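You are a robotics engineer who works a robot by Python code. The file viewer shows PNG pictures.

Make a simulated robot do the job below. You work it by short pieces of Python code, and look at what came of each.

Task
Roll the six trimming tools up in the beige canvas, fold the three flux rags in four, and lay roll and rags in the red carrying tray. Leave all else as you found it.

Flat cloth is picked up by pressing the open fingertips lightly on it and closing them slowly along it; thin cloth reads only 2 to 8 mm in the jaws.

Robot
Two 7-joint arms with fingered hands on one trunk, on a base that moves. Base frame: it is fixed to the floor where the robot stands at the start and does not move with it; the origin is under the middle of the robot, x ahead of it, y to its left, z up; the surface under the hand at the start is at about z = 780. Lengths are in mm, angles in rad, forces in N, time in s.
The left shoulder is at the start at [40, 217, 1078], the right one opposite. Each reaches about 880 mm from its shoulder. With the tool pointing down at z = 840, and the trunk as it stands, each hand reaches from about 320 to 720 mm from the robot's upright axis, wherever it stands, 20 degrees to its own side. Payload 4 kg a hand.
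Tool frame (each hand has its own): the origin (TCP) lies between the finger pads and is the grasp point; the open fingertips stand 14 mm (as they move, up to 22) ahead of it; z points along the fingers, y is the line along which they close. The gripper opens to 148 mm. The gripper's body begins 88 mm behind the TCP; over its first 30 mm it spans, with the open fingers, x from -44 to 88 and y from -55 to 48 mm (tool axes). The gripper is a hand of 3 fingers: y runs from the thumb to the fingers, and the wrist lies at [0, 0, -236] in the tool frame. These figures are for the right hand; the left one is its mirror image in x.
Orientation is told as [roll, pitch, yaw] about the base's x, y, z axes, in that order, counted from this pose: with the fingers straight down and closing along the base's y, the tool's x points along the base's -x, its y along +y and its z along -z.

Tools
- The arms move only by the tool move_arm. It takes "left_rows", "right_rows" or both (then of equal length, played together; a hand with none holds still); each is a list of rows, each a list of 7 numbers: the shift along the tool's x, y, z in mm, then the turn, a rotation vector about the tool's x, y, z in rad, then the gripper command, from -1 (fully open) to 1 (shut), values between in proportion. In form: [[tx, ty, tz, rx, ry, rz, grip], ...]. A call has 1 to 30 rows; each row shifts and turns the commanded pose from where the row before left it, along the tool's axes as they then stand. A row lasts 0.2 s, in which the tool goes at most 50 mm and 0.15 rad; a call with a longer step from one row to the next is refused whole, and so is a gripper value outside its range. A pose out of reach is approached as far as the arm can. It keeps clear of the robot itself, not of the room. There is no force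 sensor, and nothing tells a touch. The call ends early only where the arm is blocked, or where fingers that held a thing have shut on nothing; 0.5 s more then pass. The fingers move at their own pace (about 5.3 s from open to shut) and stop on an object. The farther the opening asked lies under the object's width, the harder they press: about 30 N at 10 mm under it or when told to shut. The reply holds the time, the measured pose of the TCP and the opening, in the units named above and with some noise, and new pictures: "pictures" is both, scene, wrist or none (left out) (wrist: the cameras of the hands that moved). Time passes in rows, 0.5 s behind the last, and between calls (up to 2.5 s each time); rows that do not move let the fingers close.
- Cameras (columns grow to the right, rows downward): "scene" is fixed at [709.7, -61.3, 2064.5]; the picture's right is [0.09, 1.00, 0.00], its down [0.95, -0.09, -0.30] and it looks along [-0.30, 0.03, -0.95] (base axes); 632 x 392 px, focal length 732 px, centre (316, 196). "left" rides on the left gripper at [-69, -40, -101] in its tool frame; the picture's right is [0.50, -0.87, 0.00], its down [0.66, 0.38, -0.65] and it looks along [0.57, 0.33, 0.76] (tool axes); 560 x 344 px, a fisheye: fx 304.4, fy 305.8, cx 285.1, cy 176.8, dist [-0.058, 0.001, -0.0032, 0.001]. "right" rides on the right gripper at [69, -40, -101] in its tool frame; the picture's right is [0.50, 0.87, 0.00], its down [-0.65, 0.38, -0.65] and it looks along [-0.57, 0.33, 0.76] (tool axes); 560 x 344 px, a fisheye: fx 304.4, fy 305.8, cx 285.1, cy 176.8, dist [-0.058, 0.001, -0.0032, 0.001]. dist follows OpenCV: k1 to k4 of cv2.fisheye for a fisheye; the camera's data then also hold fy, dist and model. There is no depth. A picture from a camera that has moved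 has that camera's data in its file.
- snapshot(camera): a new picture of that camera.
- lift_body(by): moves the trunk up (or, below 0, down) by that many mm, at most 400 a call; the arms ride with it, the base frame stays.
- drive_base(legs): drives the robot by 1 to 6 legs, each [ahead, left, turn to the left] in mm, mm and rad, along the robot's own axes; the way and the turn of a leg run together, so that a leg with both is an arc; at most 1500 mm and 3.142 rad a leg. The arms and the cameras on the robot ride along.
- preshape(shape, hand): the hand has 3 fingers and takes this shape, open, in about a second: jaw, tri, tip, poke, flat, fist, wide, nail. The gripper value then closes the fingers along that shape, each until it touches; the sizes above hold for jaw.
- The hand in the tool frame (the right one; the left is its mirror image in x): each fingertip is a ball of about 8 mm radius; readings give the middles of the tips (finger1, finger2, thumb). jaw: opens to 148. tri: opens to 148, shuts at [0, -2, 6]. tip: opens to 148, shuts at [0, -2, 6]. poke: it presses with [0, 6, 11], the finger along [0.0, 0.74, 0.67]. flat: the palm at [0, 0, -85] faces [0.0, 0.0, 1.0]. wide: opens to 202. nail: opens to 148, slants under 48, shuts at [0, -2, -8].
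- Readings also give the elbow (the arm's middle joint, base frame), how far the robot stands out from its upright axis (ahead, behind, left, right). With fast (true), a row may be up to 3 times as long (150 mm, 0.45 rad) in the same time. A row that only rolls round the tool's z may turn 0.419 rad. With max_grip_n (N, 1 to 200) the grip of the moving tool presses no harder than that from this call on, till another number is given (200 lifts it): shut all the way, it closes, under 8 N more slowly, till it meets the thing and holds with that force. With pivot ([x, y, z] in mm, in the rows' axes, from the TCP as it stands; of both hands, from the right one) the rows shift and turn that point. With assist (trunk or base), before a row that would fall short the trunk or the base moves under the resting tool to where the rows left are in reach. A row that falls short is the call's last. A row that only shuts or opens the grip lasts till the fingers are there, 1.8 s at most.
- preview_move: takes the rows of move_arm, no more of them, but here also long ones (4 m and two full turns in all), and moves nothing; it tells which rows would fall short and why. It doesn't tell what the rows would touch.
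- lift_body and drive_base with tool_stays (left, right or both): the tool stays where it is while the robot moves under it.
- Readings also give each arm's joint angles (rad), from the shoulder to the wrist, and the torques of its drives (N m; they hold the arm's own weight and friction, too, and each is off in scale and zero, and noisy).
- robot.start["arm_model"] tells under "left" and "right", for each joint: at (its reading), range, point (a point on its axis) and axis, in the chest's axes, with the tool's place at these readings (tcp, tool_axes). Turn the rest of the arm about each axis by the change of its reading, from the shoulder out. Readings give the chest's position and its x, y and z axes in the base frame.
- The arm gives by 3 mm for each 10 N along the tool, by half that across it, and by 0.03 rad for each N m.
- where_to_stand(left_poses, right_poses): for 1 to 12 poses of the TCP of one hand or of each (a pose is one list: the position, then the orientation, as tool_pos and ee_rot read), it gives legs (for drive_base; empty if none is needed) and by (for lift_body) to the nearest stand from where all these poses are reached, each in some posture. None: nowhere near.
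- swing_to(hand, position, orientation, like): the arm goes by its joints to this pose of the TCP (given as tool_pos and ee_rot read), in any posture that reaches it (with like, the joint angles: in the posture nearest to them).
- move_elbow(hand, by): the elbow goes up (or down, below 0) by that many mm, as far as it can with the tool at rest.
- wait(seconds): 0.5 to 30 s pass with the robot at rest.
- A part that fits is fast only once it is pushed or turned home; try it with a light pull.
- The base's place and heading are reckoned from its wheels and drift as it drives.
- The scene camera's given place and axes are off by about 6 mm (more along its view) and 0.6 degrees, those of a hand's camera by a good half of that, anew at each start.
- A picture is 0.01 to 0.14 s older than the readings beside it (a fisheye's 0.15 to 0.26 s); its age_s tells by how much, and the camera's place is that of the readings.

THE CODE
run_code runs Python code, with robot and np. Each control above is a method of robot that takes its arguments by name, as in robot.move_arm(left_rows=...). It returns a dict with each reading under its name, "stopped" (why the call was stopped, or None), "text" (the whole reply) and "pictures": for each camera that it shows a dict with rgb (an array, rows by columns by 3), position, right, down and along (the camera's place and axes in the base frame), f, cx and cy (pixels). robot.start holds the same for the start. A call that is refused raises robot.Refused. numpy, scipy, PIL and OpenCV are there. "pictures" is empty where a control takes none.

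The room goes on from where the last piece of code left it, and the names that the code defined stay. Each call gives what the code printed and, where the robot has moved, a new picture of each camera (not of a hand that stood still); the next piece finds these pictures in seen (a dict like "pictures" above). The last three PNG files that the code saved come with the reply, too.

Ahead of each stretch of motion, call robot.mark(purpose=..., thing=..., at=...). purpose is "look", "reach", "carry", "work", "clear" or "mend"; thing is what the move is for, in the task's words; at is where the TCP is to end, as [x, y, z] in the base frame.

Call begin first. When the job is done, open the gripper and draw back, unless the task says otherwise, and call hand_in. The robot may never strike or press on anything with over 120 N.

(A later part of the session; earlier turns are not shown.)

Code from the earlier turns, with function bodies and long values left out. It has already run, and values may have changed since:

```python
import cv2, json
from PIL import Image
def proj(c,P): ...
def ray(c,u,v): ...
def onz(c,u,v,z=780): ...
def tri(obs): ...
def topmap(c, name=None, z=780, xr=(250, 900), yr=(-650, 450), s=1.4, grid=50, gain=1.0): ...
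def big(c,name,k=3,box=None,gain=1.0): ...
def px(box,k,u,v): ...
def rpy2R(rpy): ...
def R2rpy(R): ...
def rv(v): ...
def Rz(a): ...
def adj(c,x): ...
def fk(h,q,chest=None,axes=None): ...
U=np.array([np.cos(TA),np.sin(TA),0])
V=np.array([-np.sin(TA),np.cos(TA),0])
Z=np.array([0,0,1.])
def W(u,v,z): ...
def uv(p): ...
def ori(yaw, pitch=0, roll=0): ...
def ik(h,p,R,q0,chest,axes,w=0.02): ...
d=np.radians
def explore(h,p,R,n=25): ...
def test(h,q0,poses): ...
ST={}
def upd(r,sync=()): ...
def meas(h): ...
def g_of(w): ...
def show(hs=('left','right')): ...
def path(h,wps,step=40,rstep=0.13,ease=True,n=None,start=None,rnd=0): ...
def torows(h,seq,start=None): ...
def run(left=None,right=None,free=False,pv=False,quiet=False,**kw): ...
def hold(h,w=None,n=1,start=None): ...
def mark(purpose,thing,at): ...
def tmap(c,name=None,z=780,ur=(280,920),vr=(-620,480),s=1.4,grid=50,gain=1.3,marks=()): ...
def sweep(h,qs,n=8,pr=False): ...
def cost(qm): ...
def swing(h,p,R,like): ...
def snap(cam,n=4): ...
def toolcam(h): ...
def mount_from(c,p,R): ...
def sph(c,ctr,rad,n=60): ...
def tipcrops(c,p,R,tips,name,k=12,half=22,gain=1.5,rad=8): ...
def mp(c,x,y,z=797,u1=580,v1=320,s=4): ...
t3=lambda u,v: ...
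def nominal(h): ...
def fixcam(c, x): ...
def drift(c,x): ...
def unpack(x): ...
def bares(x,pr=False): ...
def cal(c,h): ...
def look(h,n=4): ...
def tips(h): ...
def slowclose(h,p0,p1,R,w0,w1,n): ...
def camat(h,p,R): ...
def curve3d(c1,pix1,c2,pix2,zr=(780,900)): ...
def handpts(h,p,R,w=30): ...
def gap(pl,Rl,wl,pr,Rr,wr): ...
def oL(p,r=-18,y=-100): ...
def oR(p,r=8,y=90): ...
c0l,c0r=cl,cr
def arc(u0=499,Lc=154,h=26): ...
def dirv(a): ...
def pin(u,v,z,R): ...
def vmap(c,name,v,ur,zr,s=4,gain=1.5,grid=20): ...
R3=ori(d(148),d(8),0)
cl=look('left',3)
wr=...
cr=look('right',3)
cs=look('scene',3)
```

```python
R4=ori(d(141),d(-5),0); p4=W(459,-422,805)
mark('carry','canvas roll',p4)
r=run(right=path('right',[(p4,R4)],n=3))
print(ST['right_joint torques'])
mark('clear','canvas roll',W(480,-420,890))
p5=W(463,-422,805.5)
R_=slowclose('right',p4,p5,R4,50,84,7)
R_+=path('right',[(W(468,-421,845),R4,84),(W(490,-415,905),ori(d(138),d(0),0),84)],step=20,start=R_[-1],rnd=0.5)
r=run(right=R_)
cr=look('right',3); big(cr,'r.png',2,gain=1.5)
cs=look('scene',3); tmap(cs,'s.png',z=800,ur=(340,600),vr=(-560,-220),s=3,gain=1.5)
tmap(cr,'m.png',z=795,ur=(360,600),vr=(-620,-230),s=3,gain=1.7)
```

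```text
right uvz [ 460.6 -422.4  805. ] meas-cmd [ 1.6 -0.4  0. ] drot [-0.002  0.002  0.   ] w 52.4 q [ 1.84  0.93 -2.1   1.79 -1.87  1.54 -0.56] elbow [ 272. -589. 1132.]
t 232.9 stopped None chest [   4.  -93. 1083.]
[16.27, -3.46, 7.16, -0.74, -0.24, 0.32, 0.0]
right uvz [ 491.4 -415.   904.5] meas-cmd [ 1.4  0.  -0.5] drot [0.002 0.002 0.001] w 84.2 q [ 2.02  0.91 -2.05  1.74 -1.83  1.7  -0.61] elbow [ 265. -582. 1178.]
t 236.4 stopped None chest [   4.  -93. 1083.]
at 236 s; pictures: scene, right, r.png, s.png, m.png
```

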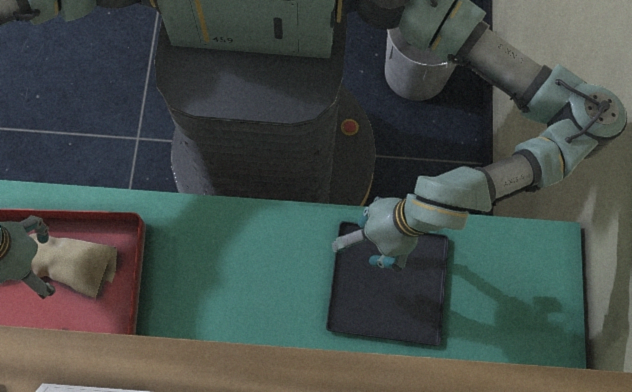

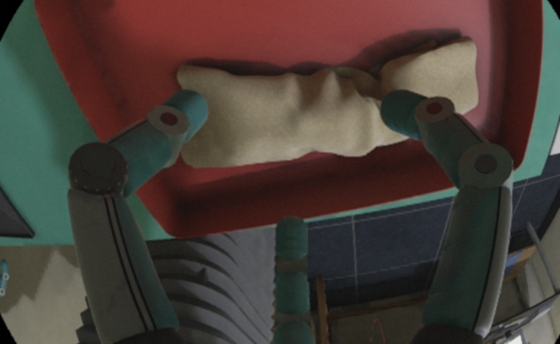

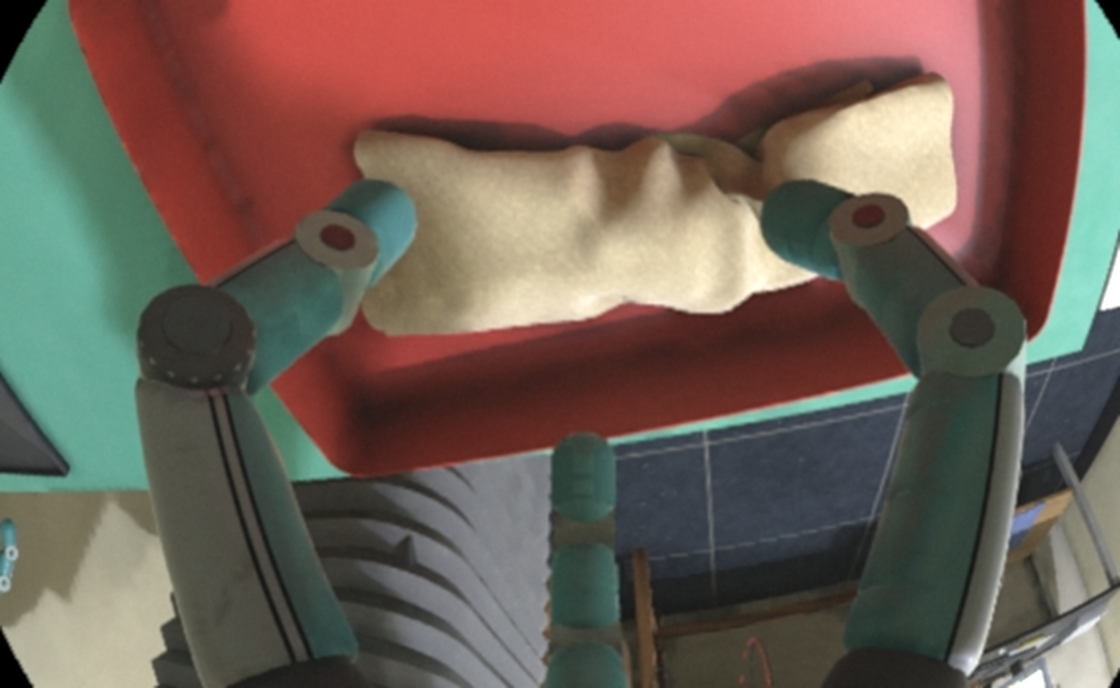

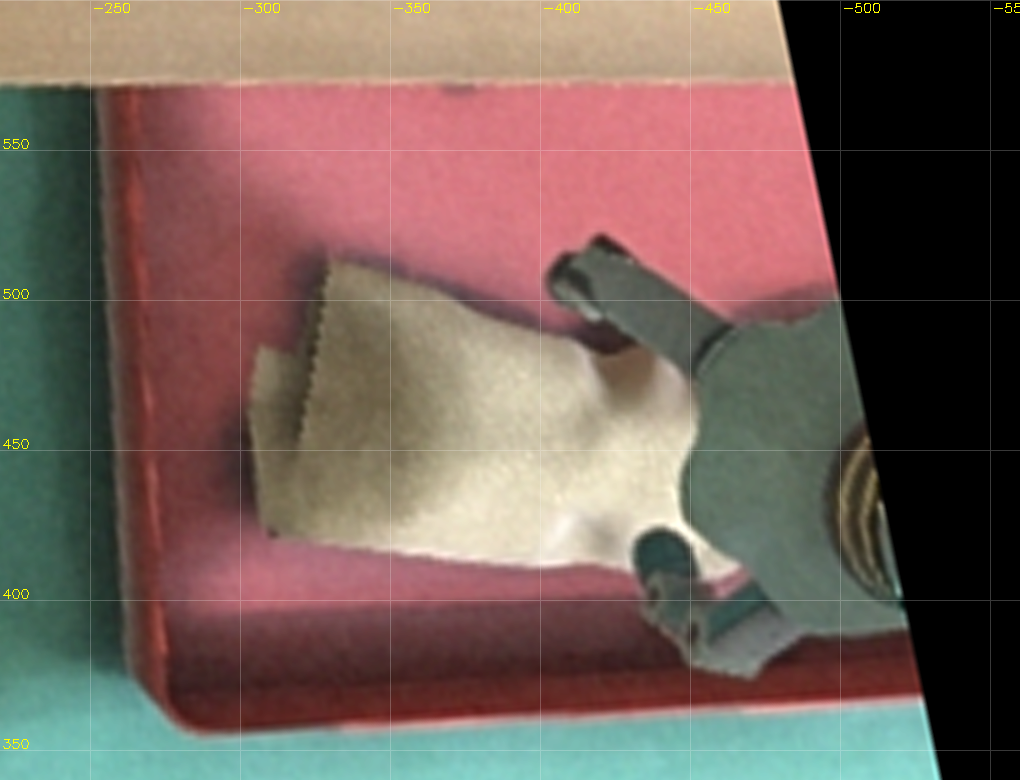

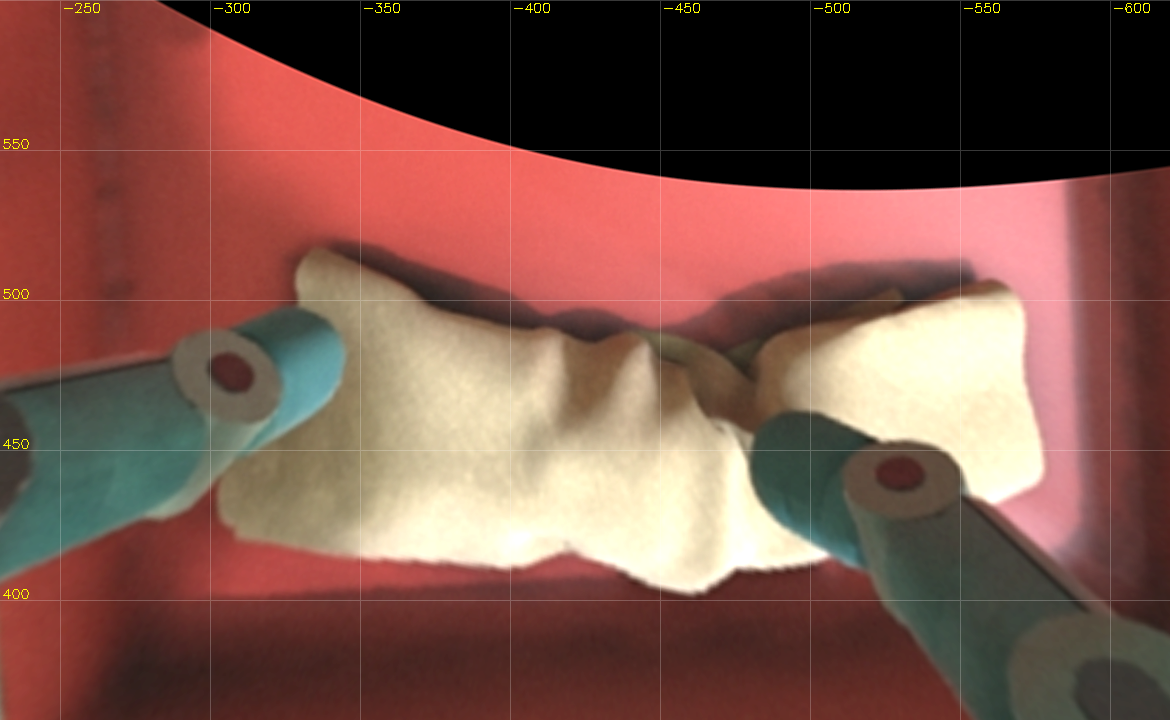

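```python
R5=ori(d(148),d(36),0); p5=W(705,-315,915)
test('right',ST['right_joint angles'],[('a',W(600,-370,925),ori(d(143),d(20),0)),('b',p5,R5)])
mark('reach','grey flux rag',p5)
R_=path('right',[(W(600,-370,925),ori(d(143),d(20),0),84),(p5,R5,84)],step=30,rnd=0.8)
r=run(right=R_)
g1=look('right',6); big(g1,'r.png',2,gain=1.5)
tmap(g1,'m.png',z=795,ur=(620,900),vr=(-480,-120),s=3.3,gain=1.7,grid=20)
```

```text
a                      [ 1.94  0.78 -1.95  1.64 -1.99  1.43 -0.48] err 0.0 0.0 elbow [ 305. -547. 1174.] wrist [ 519. -370. 1147.]
b                      [ 1.8   0.59 -1.89  1.44 -2.2   1.17 -0.34] err 0.0 0.0 elbow [ 353. -491. 1145.] wrist [ 566. -315. 1106.]
right uvz [ 706.5 -314.   914.7] meas-cmd [ 1.5  1.  -0.3] drot [ 0.005 -0.     0.001] w 84.2 q [ 1.82  0.59 -1.92  1.45 -2.18  1.16 -0.33] elbow [ 350. -491. 1151.]
t 238.8 stopped None chest [   5.  -93. 1082.]
at 239 s; pictures: scene, right, r.png, m.png
```

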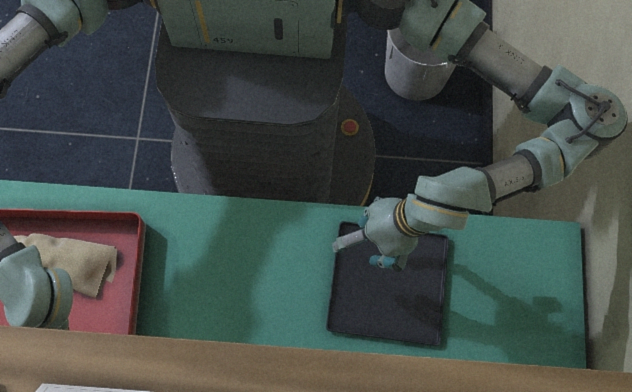

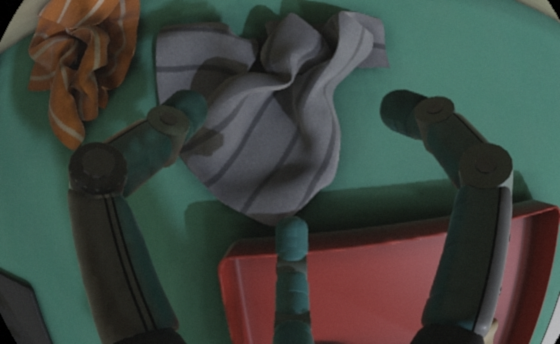

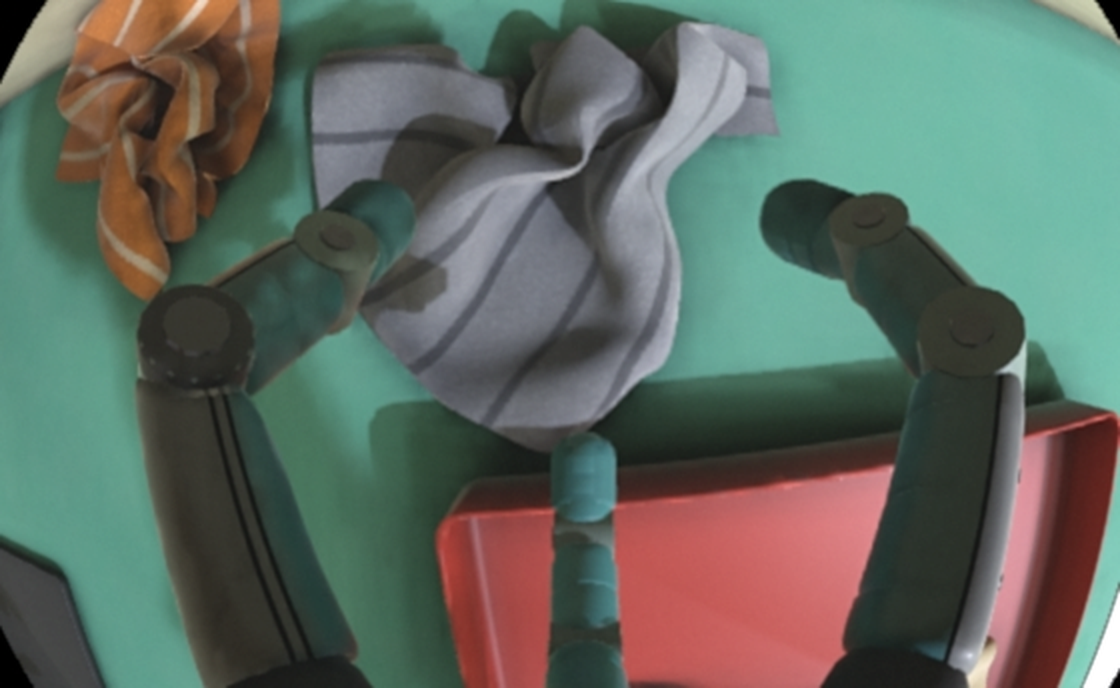

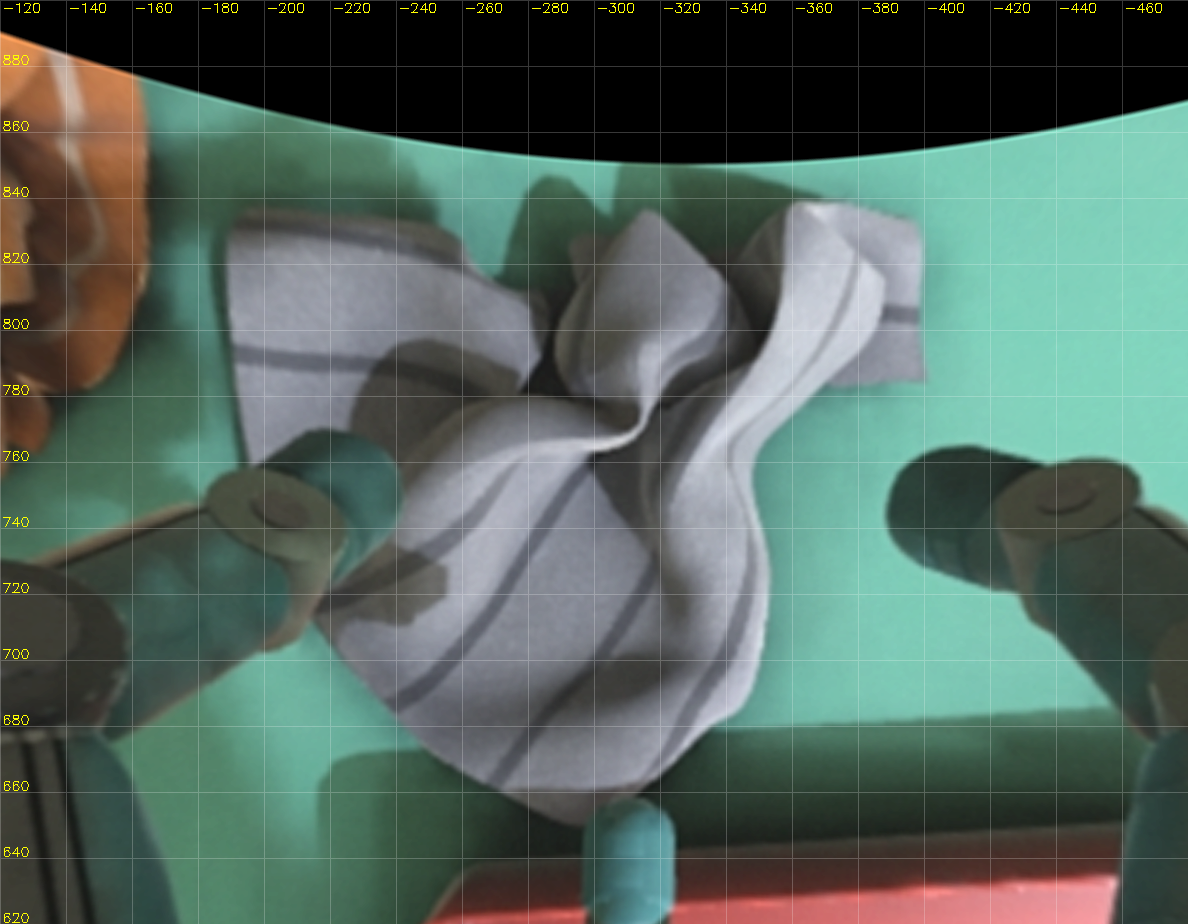

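```python
big(c0r,'a.png',5,box=(400,0,560,200),gain=1.4)
big(g1,'b.png',4,box=(140,0,410,250),gain=1.7)
cl=look('left',6); big(cl,'c.png',7,box=(310,200,460,300),gain=1.5)
print(uv(c0r['position']),uv(g1['position']),uv(cl['position']))
```

```text
[ 734.89539418 -163.78520601  904.46656038] [ 712.74502891 -312.69370019 1044.97524056] [372.18846458 230.1547081  938.58783684]
at 239 s; pictures: a.png, b.png, c.png
```

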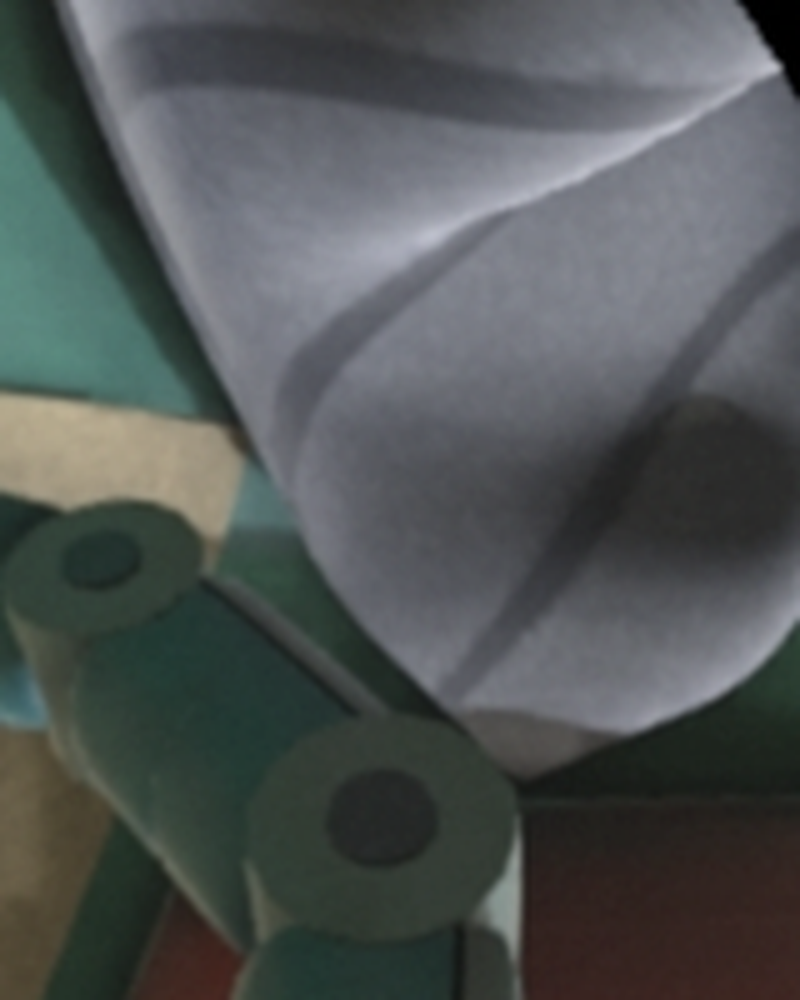

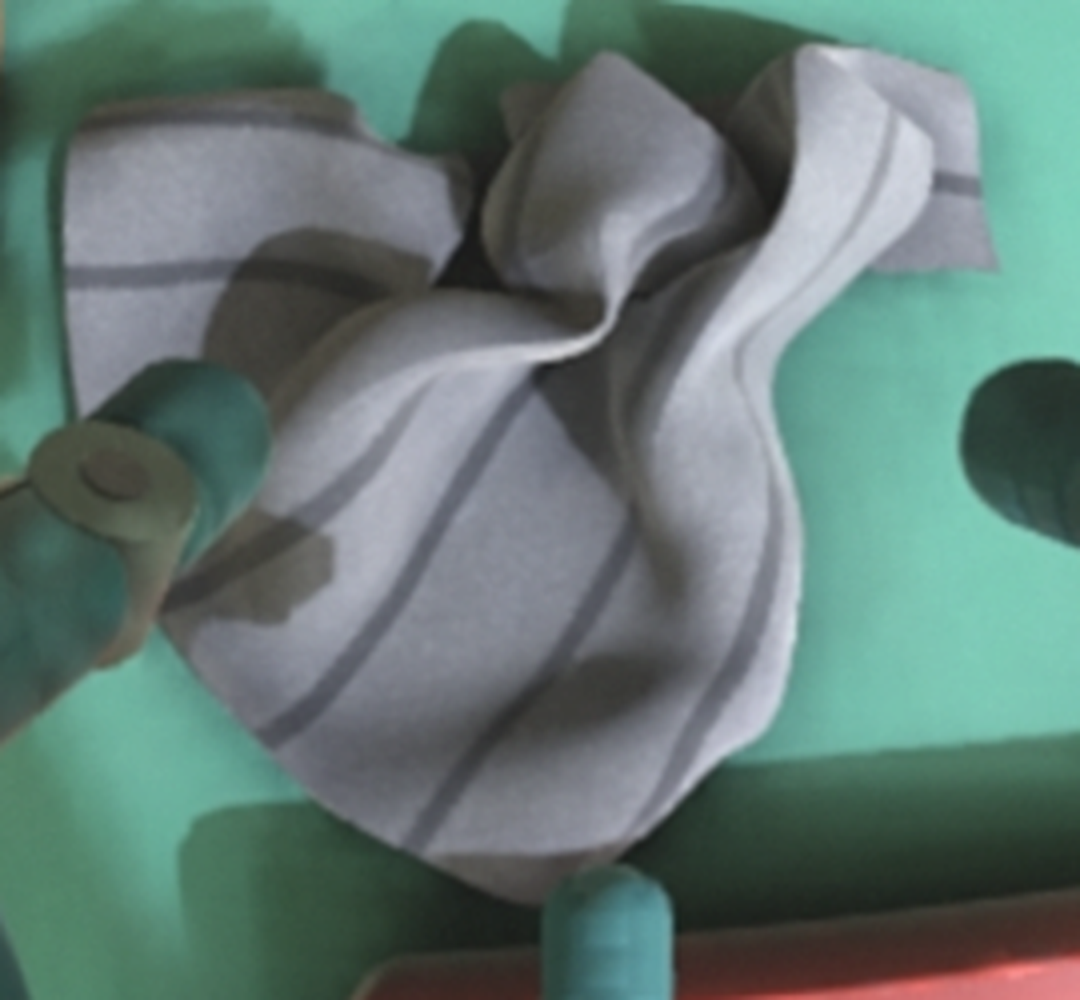

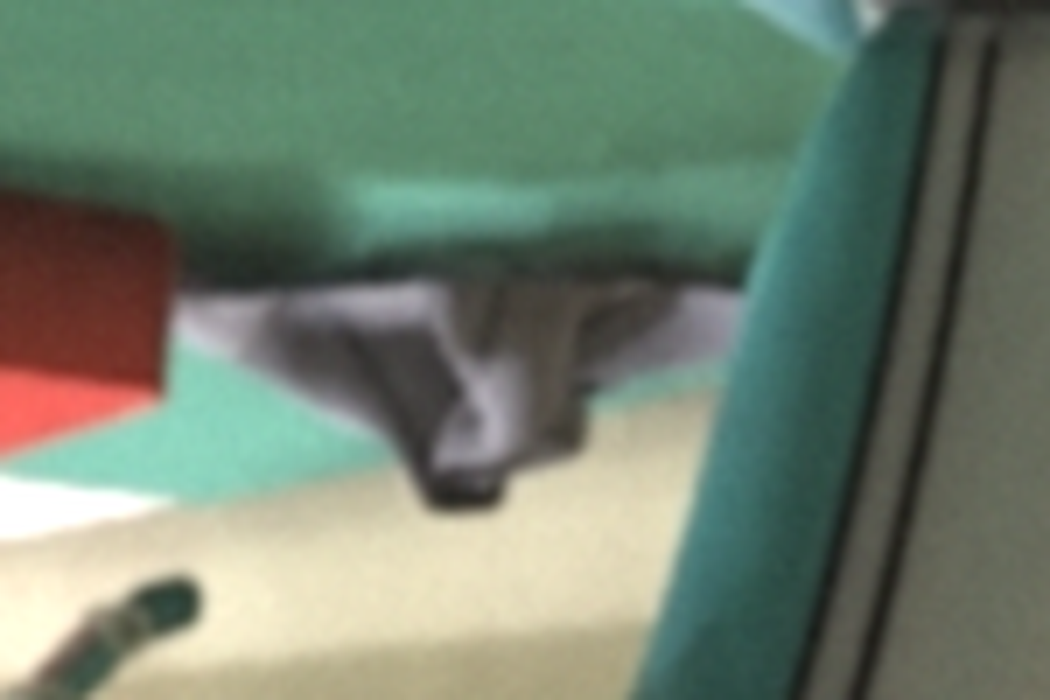

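```python
A_=lambda x,y:(400+x/5-0.4,y/5-0.4); B_=lambda x,y:(140+x/4-0.375,y/4-0.375); C_=lambda x,y:(310+x/7-0.43,200+y/7-0.43)
for a,b in [((447,700),(408,850)),((525,778),(540,903)),((288,490),(268,742)),((115,80),(162,605))]:
    p,e=tri([(c0r,*A_(*a)),(g1,*B_(*b))]); print(uv(p).round(1),np.round(e,1))
print(curve3d(g1,[B_(*q) for q in[(440,800),(490,735),(560,660),(600,590)]],c0r,[A_(*q) for q in[(447,700),(520,600),(610,485),(690,365),(750,290),(800,240)]]).round(1))
print(curve3d(g1,[B_(*q) for q in[(640,835),(690,790),(725,760),(765,735),(790,680)]],c0r,[A_(*q) for q in[(525,778),(630,735),(700,705),(760,665),(800,620)]]).round(1))
print(curve3d(g1,[B_(*q) for q in[(765,735),(790,680),(802,560),(785,460),(775,390),(800,330),(860,270),(930,185)]],cl,[C_(*q) for q in[(180,330),(260,372),(320,408),(385,438),(430,505),(500,505),(510,470),(580,445)]]).round(1))
print(uv(tri([(g1,*B_(605,330)),(cl,*C_(450,508))])[0]))
```

```text
[ 662.2 -269.4  800.6] [1.1 1.1]
[ 648.1 -295.7  794. ] [2. 2.]
[ 684.3 -240.   800.2] [2.1 2.1]
[ 715.3 -216.4  796.3] [0.5 0.5]
[[ 6.732e+02 -2.767e+02  7.980e+02  3.000e-01]
 [ 6.861e+02 -2.873e+02  7.950e+02  3.000e-01]
 [ 7.008e+02 -3.021e+02  7.885e+02  3.000e-01]
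 [ 7.153e+02 -3.109e+02  7.890e+02  2.000e-01]]
[[ 6.653e+02 -3.178e+02  8.000e+02  2.000e-01]
 [ 6.742e+02 -3.283e+02  7.995e+02  3.000e-01]
 [ 6.800e+02 -3.357e+02  7.980e+02  4.600e+00]
 [ 6.846e+02 -3.444e+02  7.955e+02  1.350e+01]
 [ 6.960e+02 -3.494e+02  7.980e+02  2.900e+01]]
[[ 6.837e+02 -3.454e+02  7.870e+02  1.000e-01]
 [ 6.954e+02 -3.509e+02  7.880e+02  1.000e-01]
 [ 7.205e+02 -3.528e+02  7.960e+02  1.000e-01]
 [ 7.403e+02 -3.486e+02  8.050e+02  1.000e-01]
 [ 7.537e+02 -3.466e+02  8.095e+02  1.000e-01]
 [ 7.655e+02 -3.518e+02  8.120e+02  0.000e+00]
 [ 7.781e+02 -3.646e+02  8.130e+02  1.000e-01]
 [ 7.957e+02 -3.796e+02  8.180e+02  0.000e+00]]
[ 761.3122097  -312.45900506  838.36541908]
at 239 s; pictures: none, as the robot has not moved
```

```python
R6=ori(d(90),d(7),0); p6=W(687,-293,832)
test('right',ST['right_joint angles'],[('a',p6,R6),('b',W(687,-293,798),R6)])
mark('reach','corner of the grey flux rag',W(687,-293,798))
R_=path('right',[(W(692,-298,865),ori(d(100),d(14),0),68),(p6,R6,68)],step=20,rnd=0.6)
r=run(right=R_)
g2=look('right',5); big(g2,'r.png',2,gain=1.6)
print(tips('right').round(1))
```

```text
a                      [ 1.62  0.29 -1.82  0.78 -1.89  1.59 -0.  ] err 0.0 0.0 elbow [ 398. -389. 1095.] wrist [ 658. -293. 1066.]
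b                      [ 1.57  0.29 -1.81  0.76 -1.9   1.53  0.02] err 0.0 0.0 elbow [ 398. -386. 1074.] wrist [ 658. -293. 1032.]
right uvz [ 688.9 -293.9  831.1] meas-cmd [ 1.9 -0.9 -0.9] drot [-0.004 -0.001 -0.001] w 67.0 q [ 1.64  0.3  -1.84  0.8  -1.87  1.58  0.02] elbow [ 396. -393. 1100.]
t 242.3 stopped None chest [   5.  -93. 1082.]
[[ 668.5 -329.7  822.4]
 [ 668.5 -258.5  822.5]
 [ 731.1 -294.   830.5]]
at 242 s; pictures: scene, right, r.png
```

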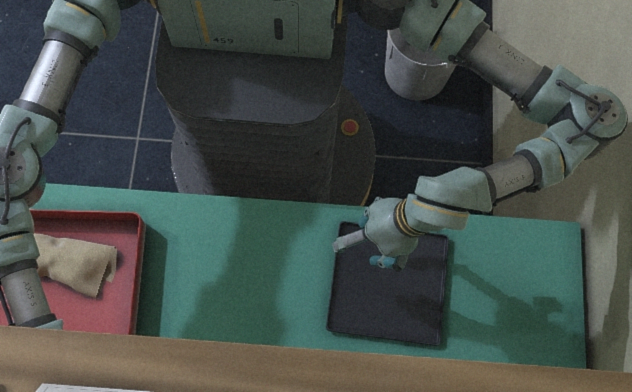

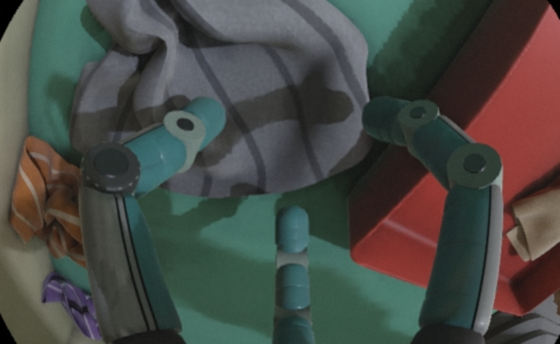

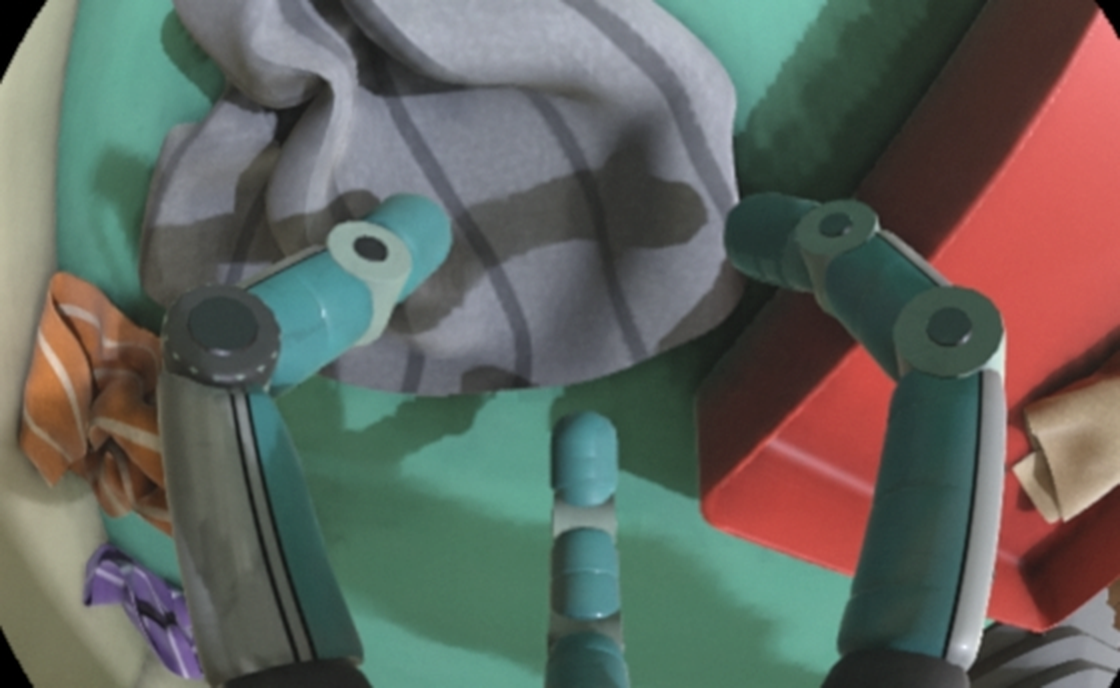

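```python
pa=W(686,-304,797.3); pb=W(679,-306,795.3)
R_=path('right',[(W(686,-303,812),R6,66),(pa,R6,66)],step=11)
r=run(right=R_)
print(tips('right').round(1))
if abs(uv(meas('right')[0]-pa)[2])<4:
    r=run(right=slowclose('right',pa,pb,R6,66,0,13)+[(pb,R6,1.0)],max_grip_n=20)
    print(ST['right_fingertips'])
    g3=look('right',3); big(g3,'r0.png',2,gain=1.6)
    if not r['stopped']:
        mark('carry','grey flux rag',W(690,-285,850))
        r=run(right=path('right',[(W(688,-290,850),ori(d(90),d(14),0))],step=14))
        print(ST['right_fingertips'])
        g3=look('right',3); big(g3,'r.png',2,gain=1.6)
```

```text
right uvz [ 687.7 -304.7  798.8] meas-cmd [ 1.7 -0.7  1.5] drot [ 0.002 -0.002 -0.001] w 65.5 q [ 1.58  0.32 -1.84  0.79 -1.87  1.52  0.02] elbow [ 394. -399. 1079.]
t 243.6 stopped None chest [   4.  -92. 1082.]
[[ 667.4 -340.4  789.8]
 [ 668.8 -270.2  790.5]
 [ 728.8 -305.2  797.7]]
right uvz [ 680.9 -307.5  794.2] meas-cmd [ 1.9 -1.5 -1.1] drot [-0.002 -0.001  0.   ] w 17.6 q [ 1.58  0.35 -1.84  0.87 -1.89  1.5   0.07] elbow [ 391. -410. 1080.]
t 248.5 stopped None chest [   5.  -93. 1082.]
[[8.0, 3.2, 1.4], [-6.5, 1.9, 0.7], [0.1, -11.3, 3.6]]
right uvz [ 688.7 -291.6  848.3] meas-cmd [ 0.7 -1.6 -1.7] drot [ 0.002  0.    -0.001] w 17.5 q [ 1.68  0.4  -1.82  1.05 -1.95  1.46  0.23] elbow [ 384. -429. 1112.]
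t 250.2 stopped None chest [   5.  -93. 1082.]
[[8.0, 3.2, 1.4], [-6.5, 1.9, 0.7], [0.1, -11.3, 3.6]]
at 250 s; pictures: scene, right, r0.png, r.png
```

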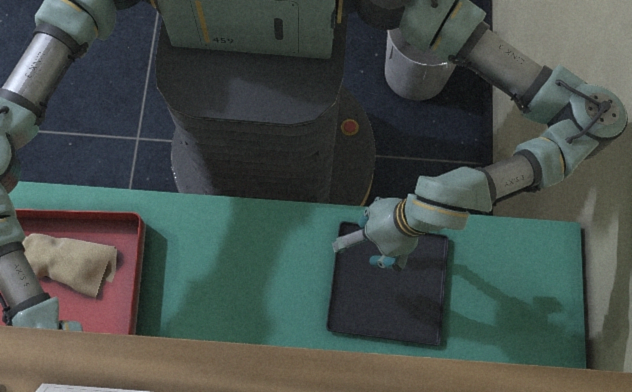

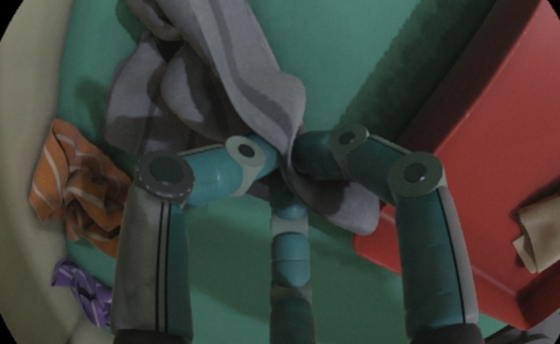

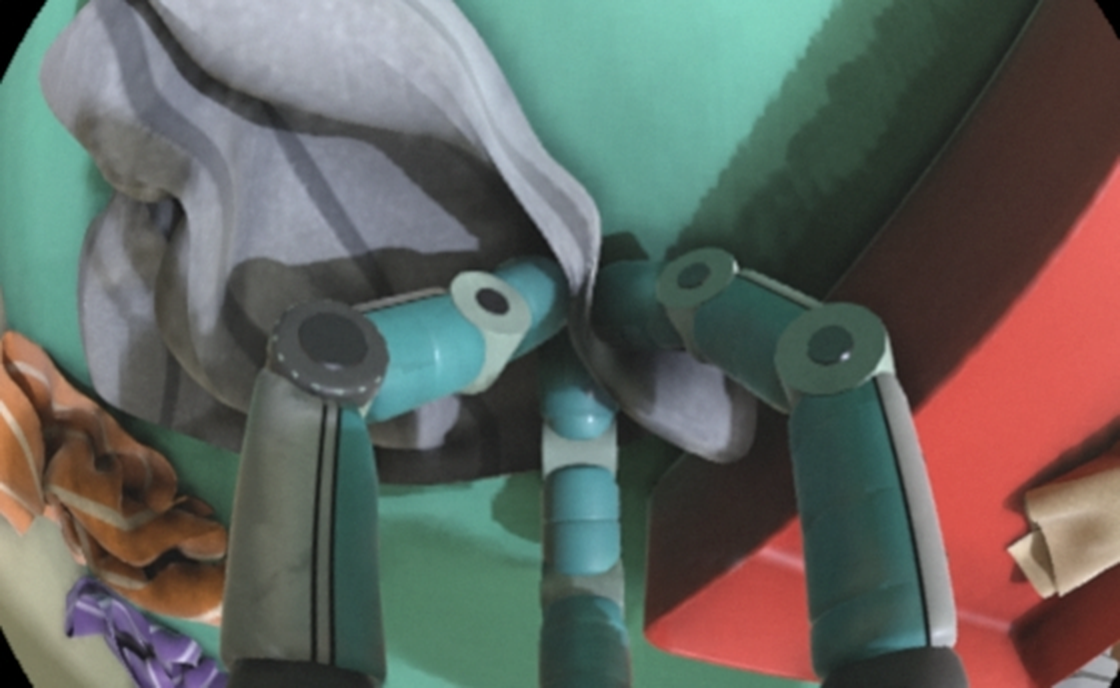

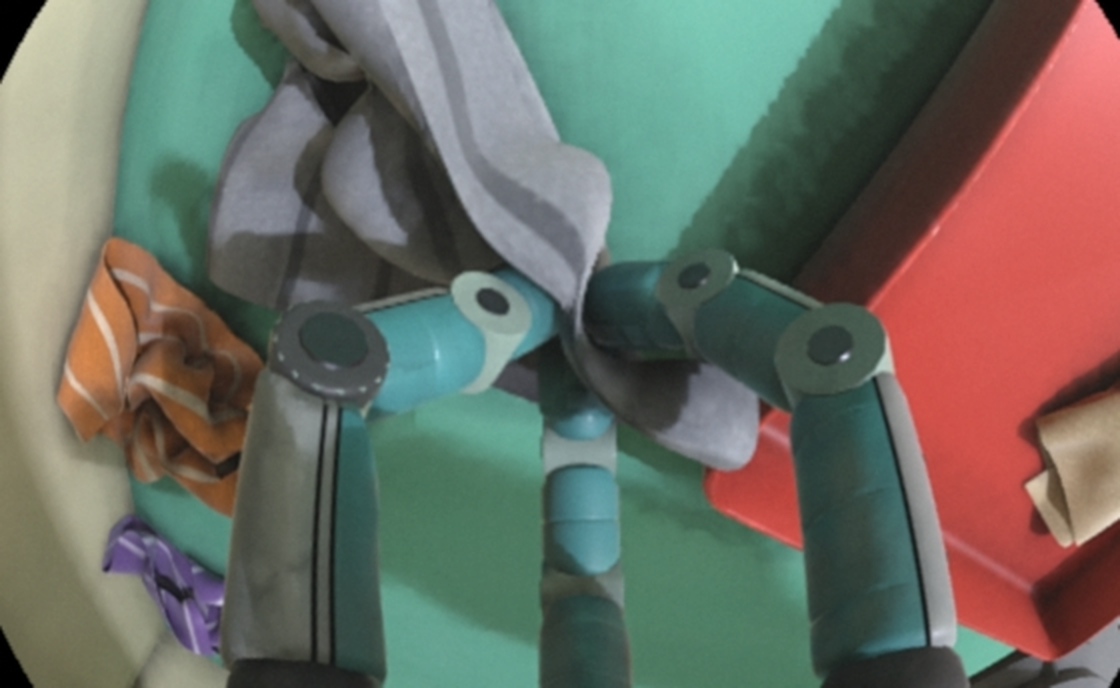

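```python
wr=[(W(680,-210,915),ori(d(90),d(34),d(8))),(W(600,-150,1020),ori(d(90),d(34),d(25))),(W(500,-130,1120),ori(d(90),d(15),d(42)))]
wl=[(W(430,100,895),ori(d(-185),d(5),d(-45)),75),(W(470,70,905),ori(d(-150),d(8),d(-68)),75)]
test('right',ST['right_joint angles'],[(str(i),)+w[:2] for i,w in enumerate(wr)])
test('left',ST['left_joint angles'],[(str(i),)+w[:2] for i,w in enumerate(wl)])
R_=path('right',wr,step=26,rnd=1.0); L=path('left',wl,n=len(R_),rnd=1.0)
r=run(left=L,right=R_,pv=True)
```

```text
0                      [ 1.68  0.49 -1.67  1.51 -2.31  1.33  0.8 ] err 0.0 0.0 elbow [ 374. -456. 1117.] wrist [ 548. -237. 1109.]
1                      [ 1.76  0.57 -1.47  1.81 -2.24  1.39  1.06] err 0.0 0.0 elbow [ 356. -484. 1148.] wrist [ 468. -233. 1197.]
2                      [ 1.78  0.64 -1.17  1.81 -1.75  1.5   0.93] err 0.0 0.0 elbow [ 339. -508. 1158.] wrist [ 439. -282. 1289.]
0                      [ 1.23  1.18 -1.21  2.04  2.31 -1.22 -0.57] err 0.0 0.0 elbow [ 201.  451. 1038.] wrist [ 410.  266. 1061.]
1                      [ 1.05  1.13 -1.17  1.87  2.63 -0.93 -0.48] err 0.0 0.0 elbow [ 205.  442. 1002.] wrist [437. 286. 992.]
17 rows; every row is in reach
left fingertips at the last pose, as now bent (base frame): [[456.0, -25.0, 932.0], [515.0, -14.0, 904.0], [460.0, 0.0, 871.0]]
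right fingertips at the last pose, as now bent (base frame): [[470.0, -214.0, 1112.0], [473.0, -203.0, 1122.0], [486.0, -211.0, 1118.0]]
at 250 s; pictures: scene
```

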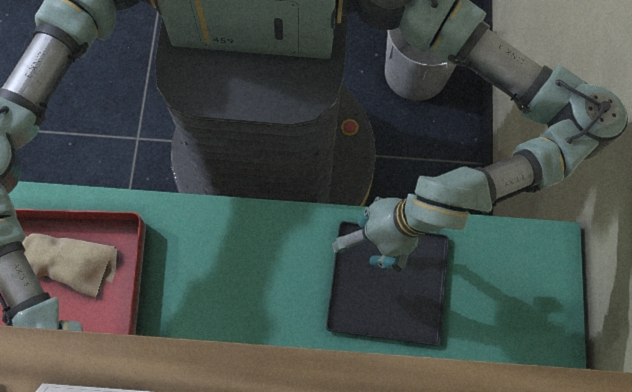

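```python
mark('carry','grey flux rag',wr[-1][0])
r=run(left=L,right=R_)
print(ST['right_fingertips'])
cl=look('left',5); cr=look('right',3); cs=look('scene',5)
Image.fromarray(np.rot90(np.clip(cl['rgb']*1.5,0,255).astype(np.uint8),-1)).resize((688,1120),Image.LANCZOS).save('l.png')
big(cs,'s.png',5,box=(100,190,320,350),gain=1.5)
print(uv(cl['position']),uv(cl['right']),uv(cl['down']))
```

```text
left uvz [472.3  69.3 904. ] meas-cmd [ 2.3 -0.7 -1. ] drot [-0.002  0.003 -0.   ] w 75.1 q [ 1.03  1.13 -1.15  1.87  2.62 -0.93 -0.47] elbow [ 204.  441. 1001.]
right uvz [ 501.3 -131.2 1118.7] meas-cmd [ 1.3 -1.2 -1.3] drot [ 0.002 -0.    -0.001] w 17.3 q [ 1.85  0.67 -1.27  1.82 -1.67  1.41  0.95] elbow [ 328. -516. 1175.]
t 254.0 stopped None chest [   4.  -93. 1082.]
[[7.2, 2.7, 2.5], [-7.1, 2.2, 1.1], [0.1, -11.3, 3.6]]
[377.71964528 151.82282979 933.42423309] [-0.00840035  0.36441163 -0.93118288] [0.65935448 0.70211486 0.26887763]
at 256 s; pictures: scene, right, left, l.png, s.png
```

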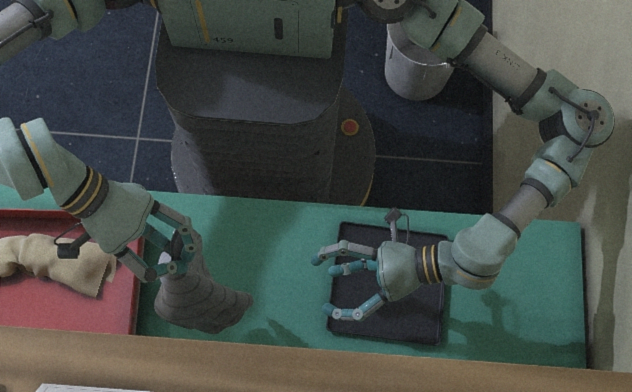

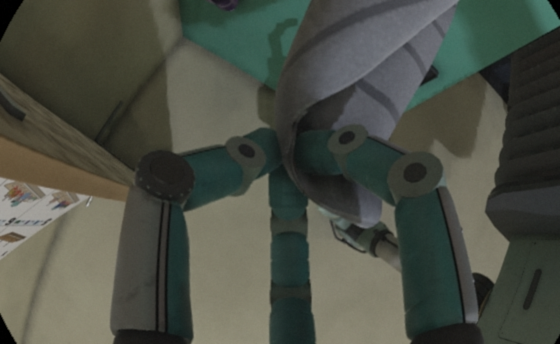

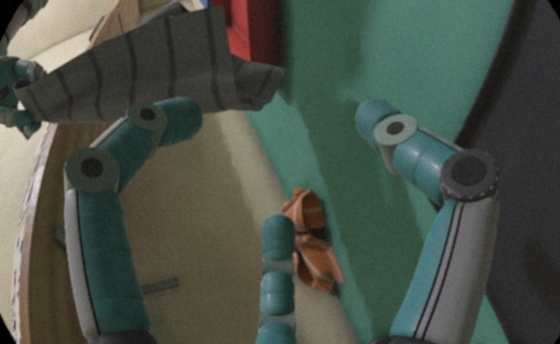

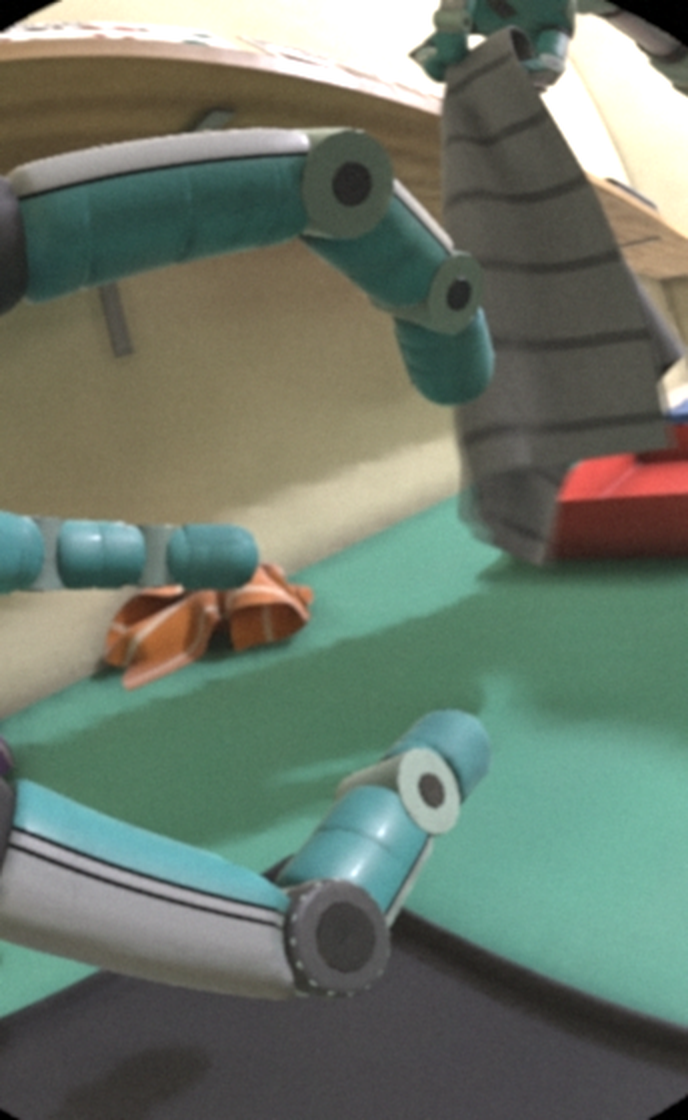

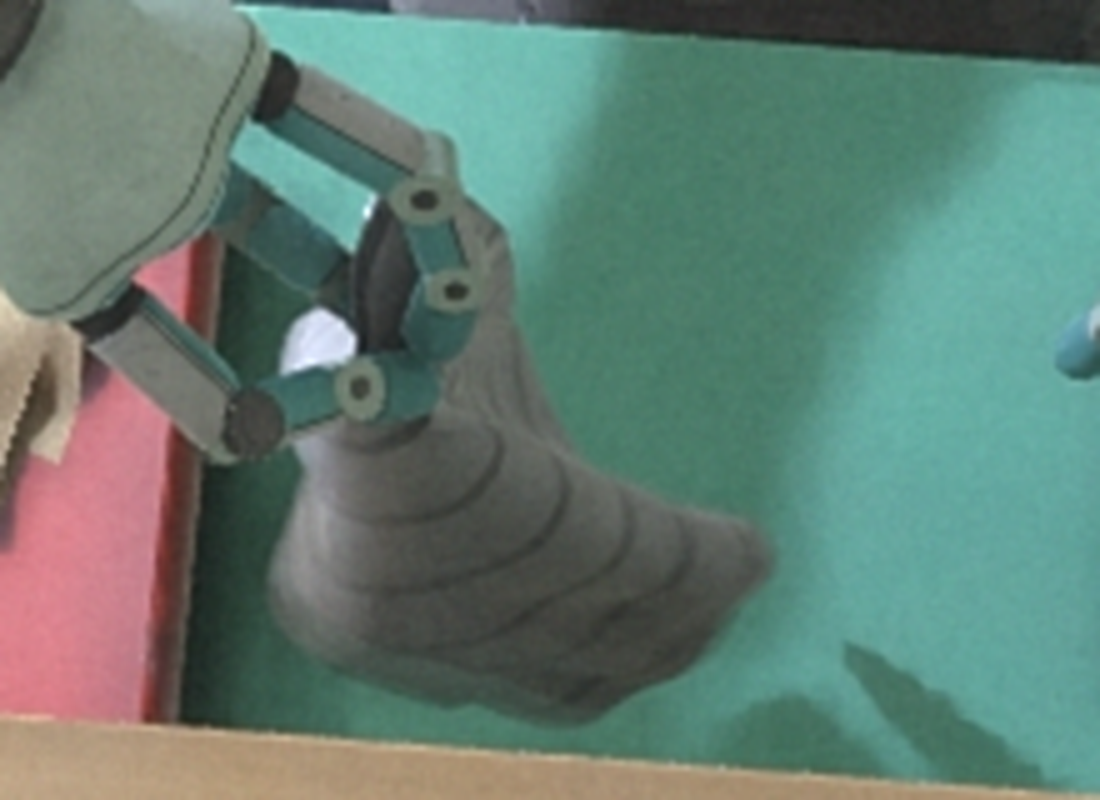

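```python
Lr=lambda x,y:(y/2-0.25,343-(x/2-0.25))
def onu(c,x,y,u):
    dd=ray(c,x,y); return c['position']+dd*(u-c['position']@U)/(dd@U)
def onv(c,x,y,v):
    dd=ray(c,x,y); return c['position']+dd*(v-c['position']@V)/(dd@V)
for u in(600,610,620):
    print(u,'L low',[uv(onu(cl,*Lr(*q),u)).round(0)[1:] for q in[(0,66),(200,62),(350,88),(440,115)]],'R low',[uv(onu(cr,*q,u)).round(0)[1:] for q in[(0,122),(60,160),(120,185)]],'R up',[uv(onu(cr,*q,u)).round(0)[1:] for q in[(0,172),(80,193)]],'scene',uv(onu(cs,316,344,u)).round(0))
big(cl,'l.png',4,box=(0,0,310,160),gain=1.9)
tmap(cs,'s.png',z=880,ur=(380,600),vr=(-260,0),s=4,gain=1.8,grid=20)
big(cr,'r.png',2,gain=1.6)
```

```text
600 L low [array([  79., 1156.]), array([ -39., 1160.]), array([-161., 1161.]), array([-266., 1161.])] R low [array([-178., 1173.]), array([-121., 1177.]), array([ -13., 1178.])] R up [array([-164., 1191.]), array([ -78., 1192.])] scene [ 600.   57. 1113.]
610 L low [array([  75., 1166.]), array([ -48., 1170.]), array([-175., 1171.]), array([-285., 1172.])] R low [array([-168., 1176.]), array([-105., 1179.]), array([  16., 1181.])] R up [array([-153., 1195.]), array([ -56., 1196.])] scene [ 610.   57. 1200.]
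620 L low [array([  72., 1176.]), array([ -56., 1180.]), array([-189., 1182.]), array([-304., 1182.])] R low [array([-159., 1178.]), array([ -89., 1182.]), array([  46., 1184.])] R up [array([-142., 1200.]), array([ -35., 1201.])] scene [ 620.   57. 1288.]
at 256 s; pictures: l.png, s.png, r.png
```

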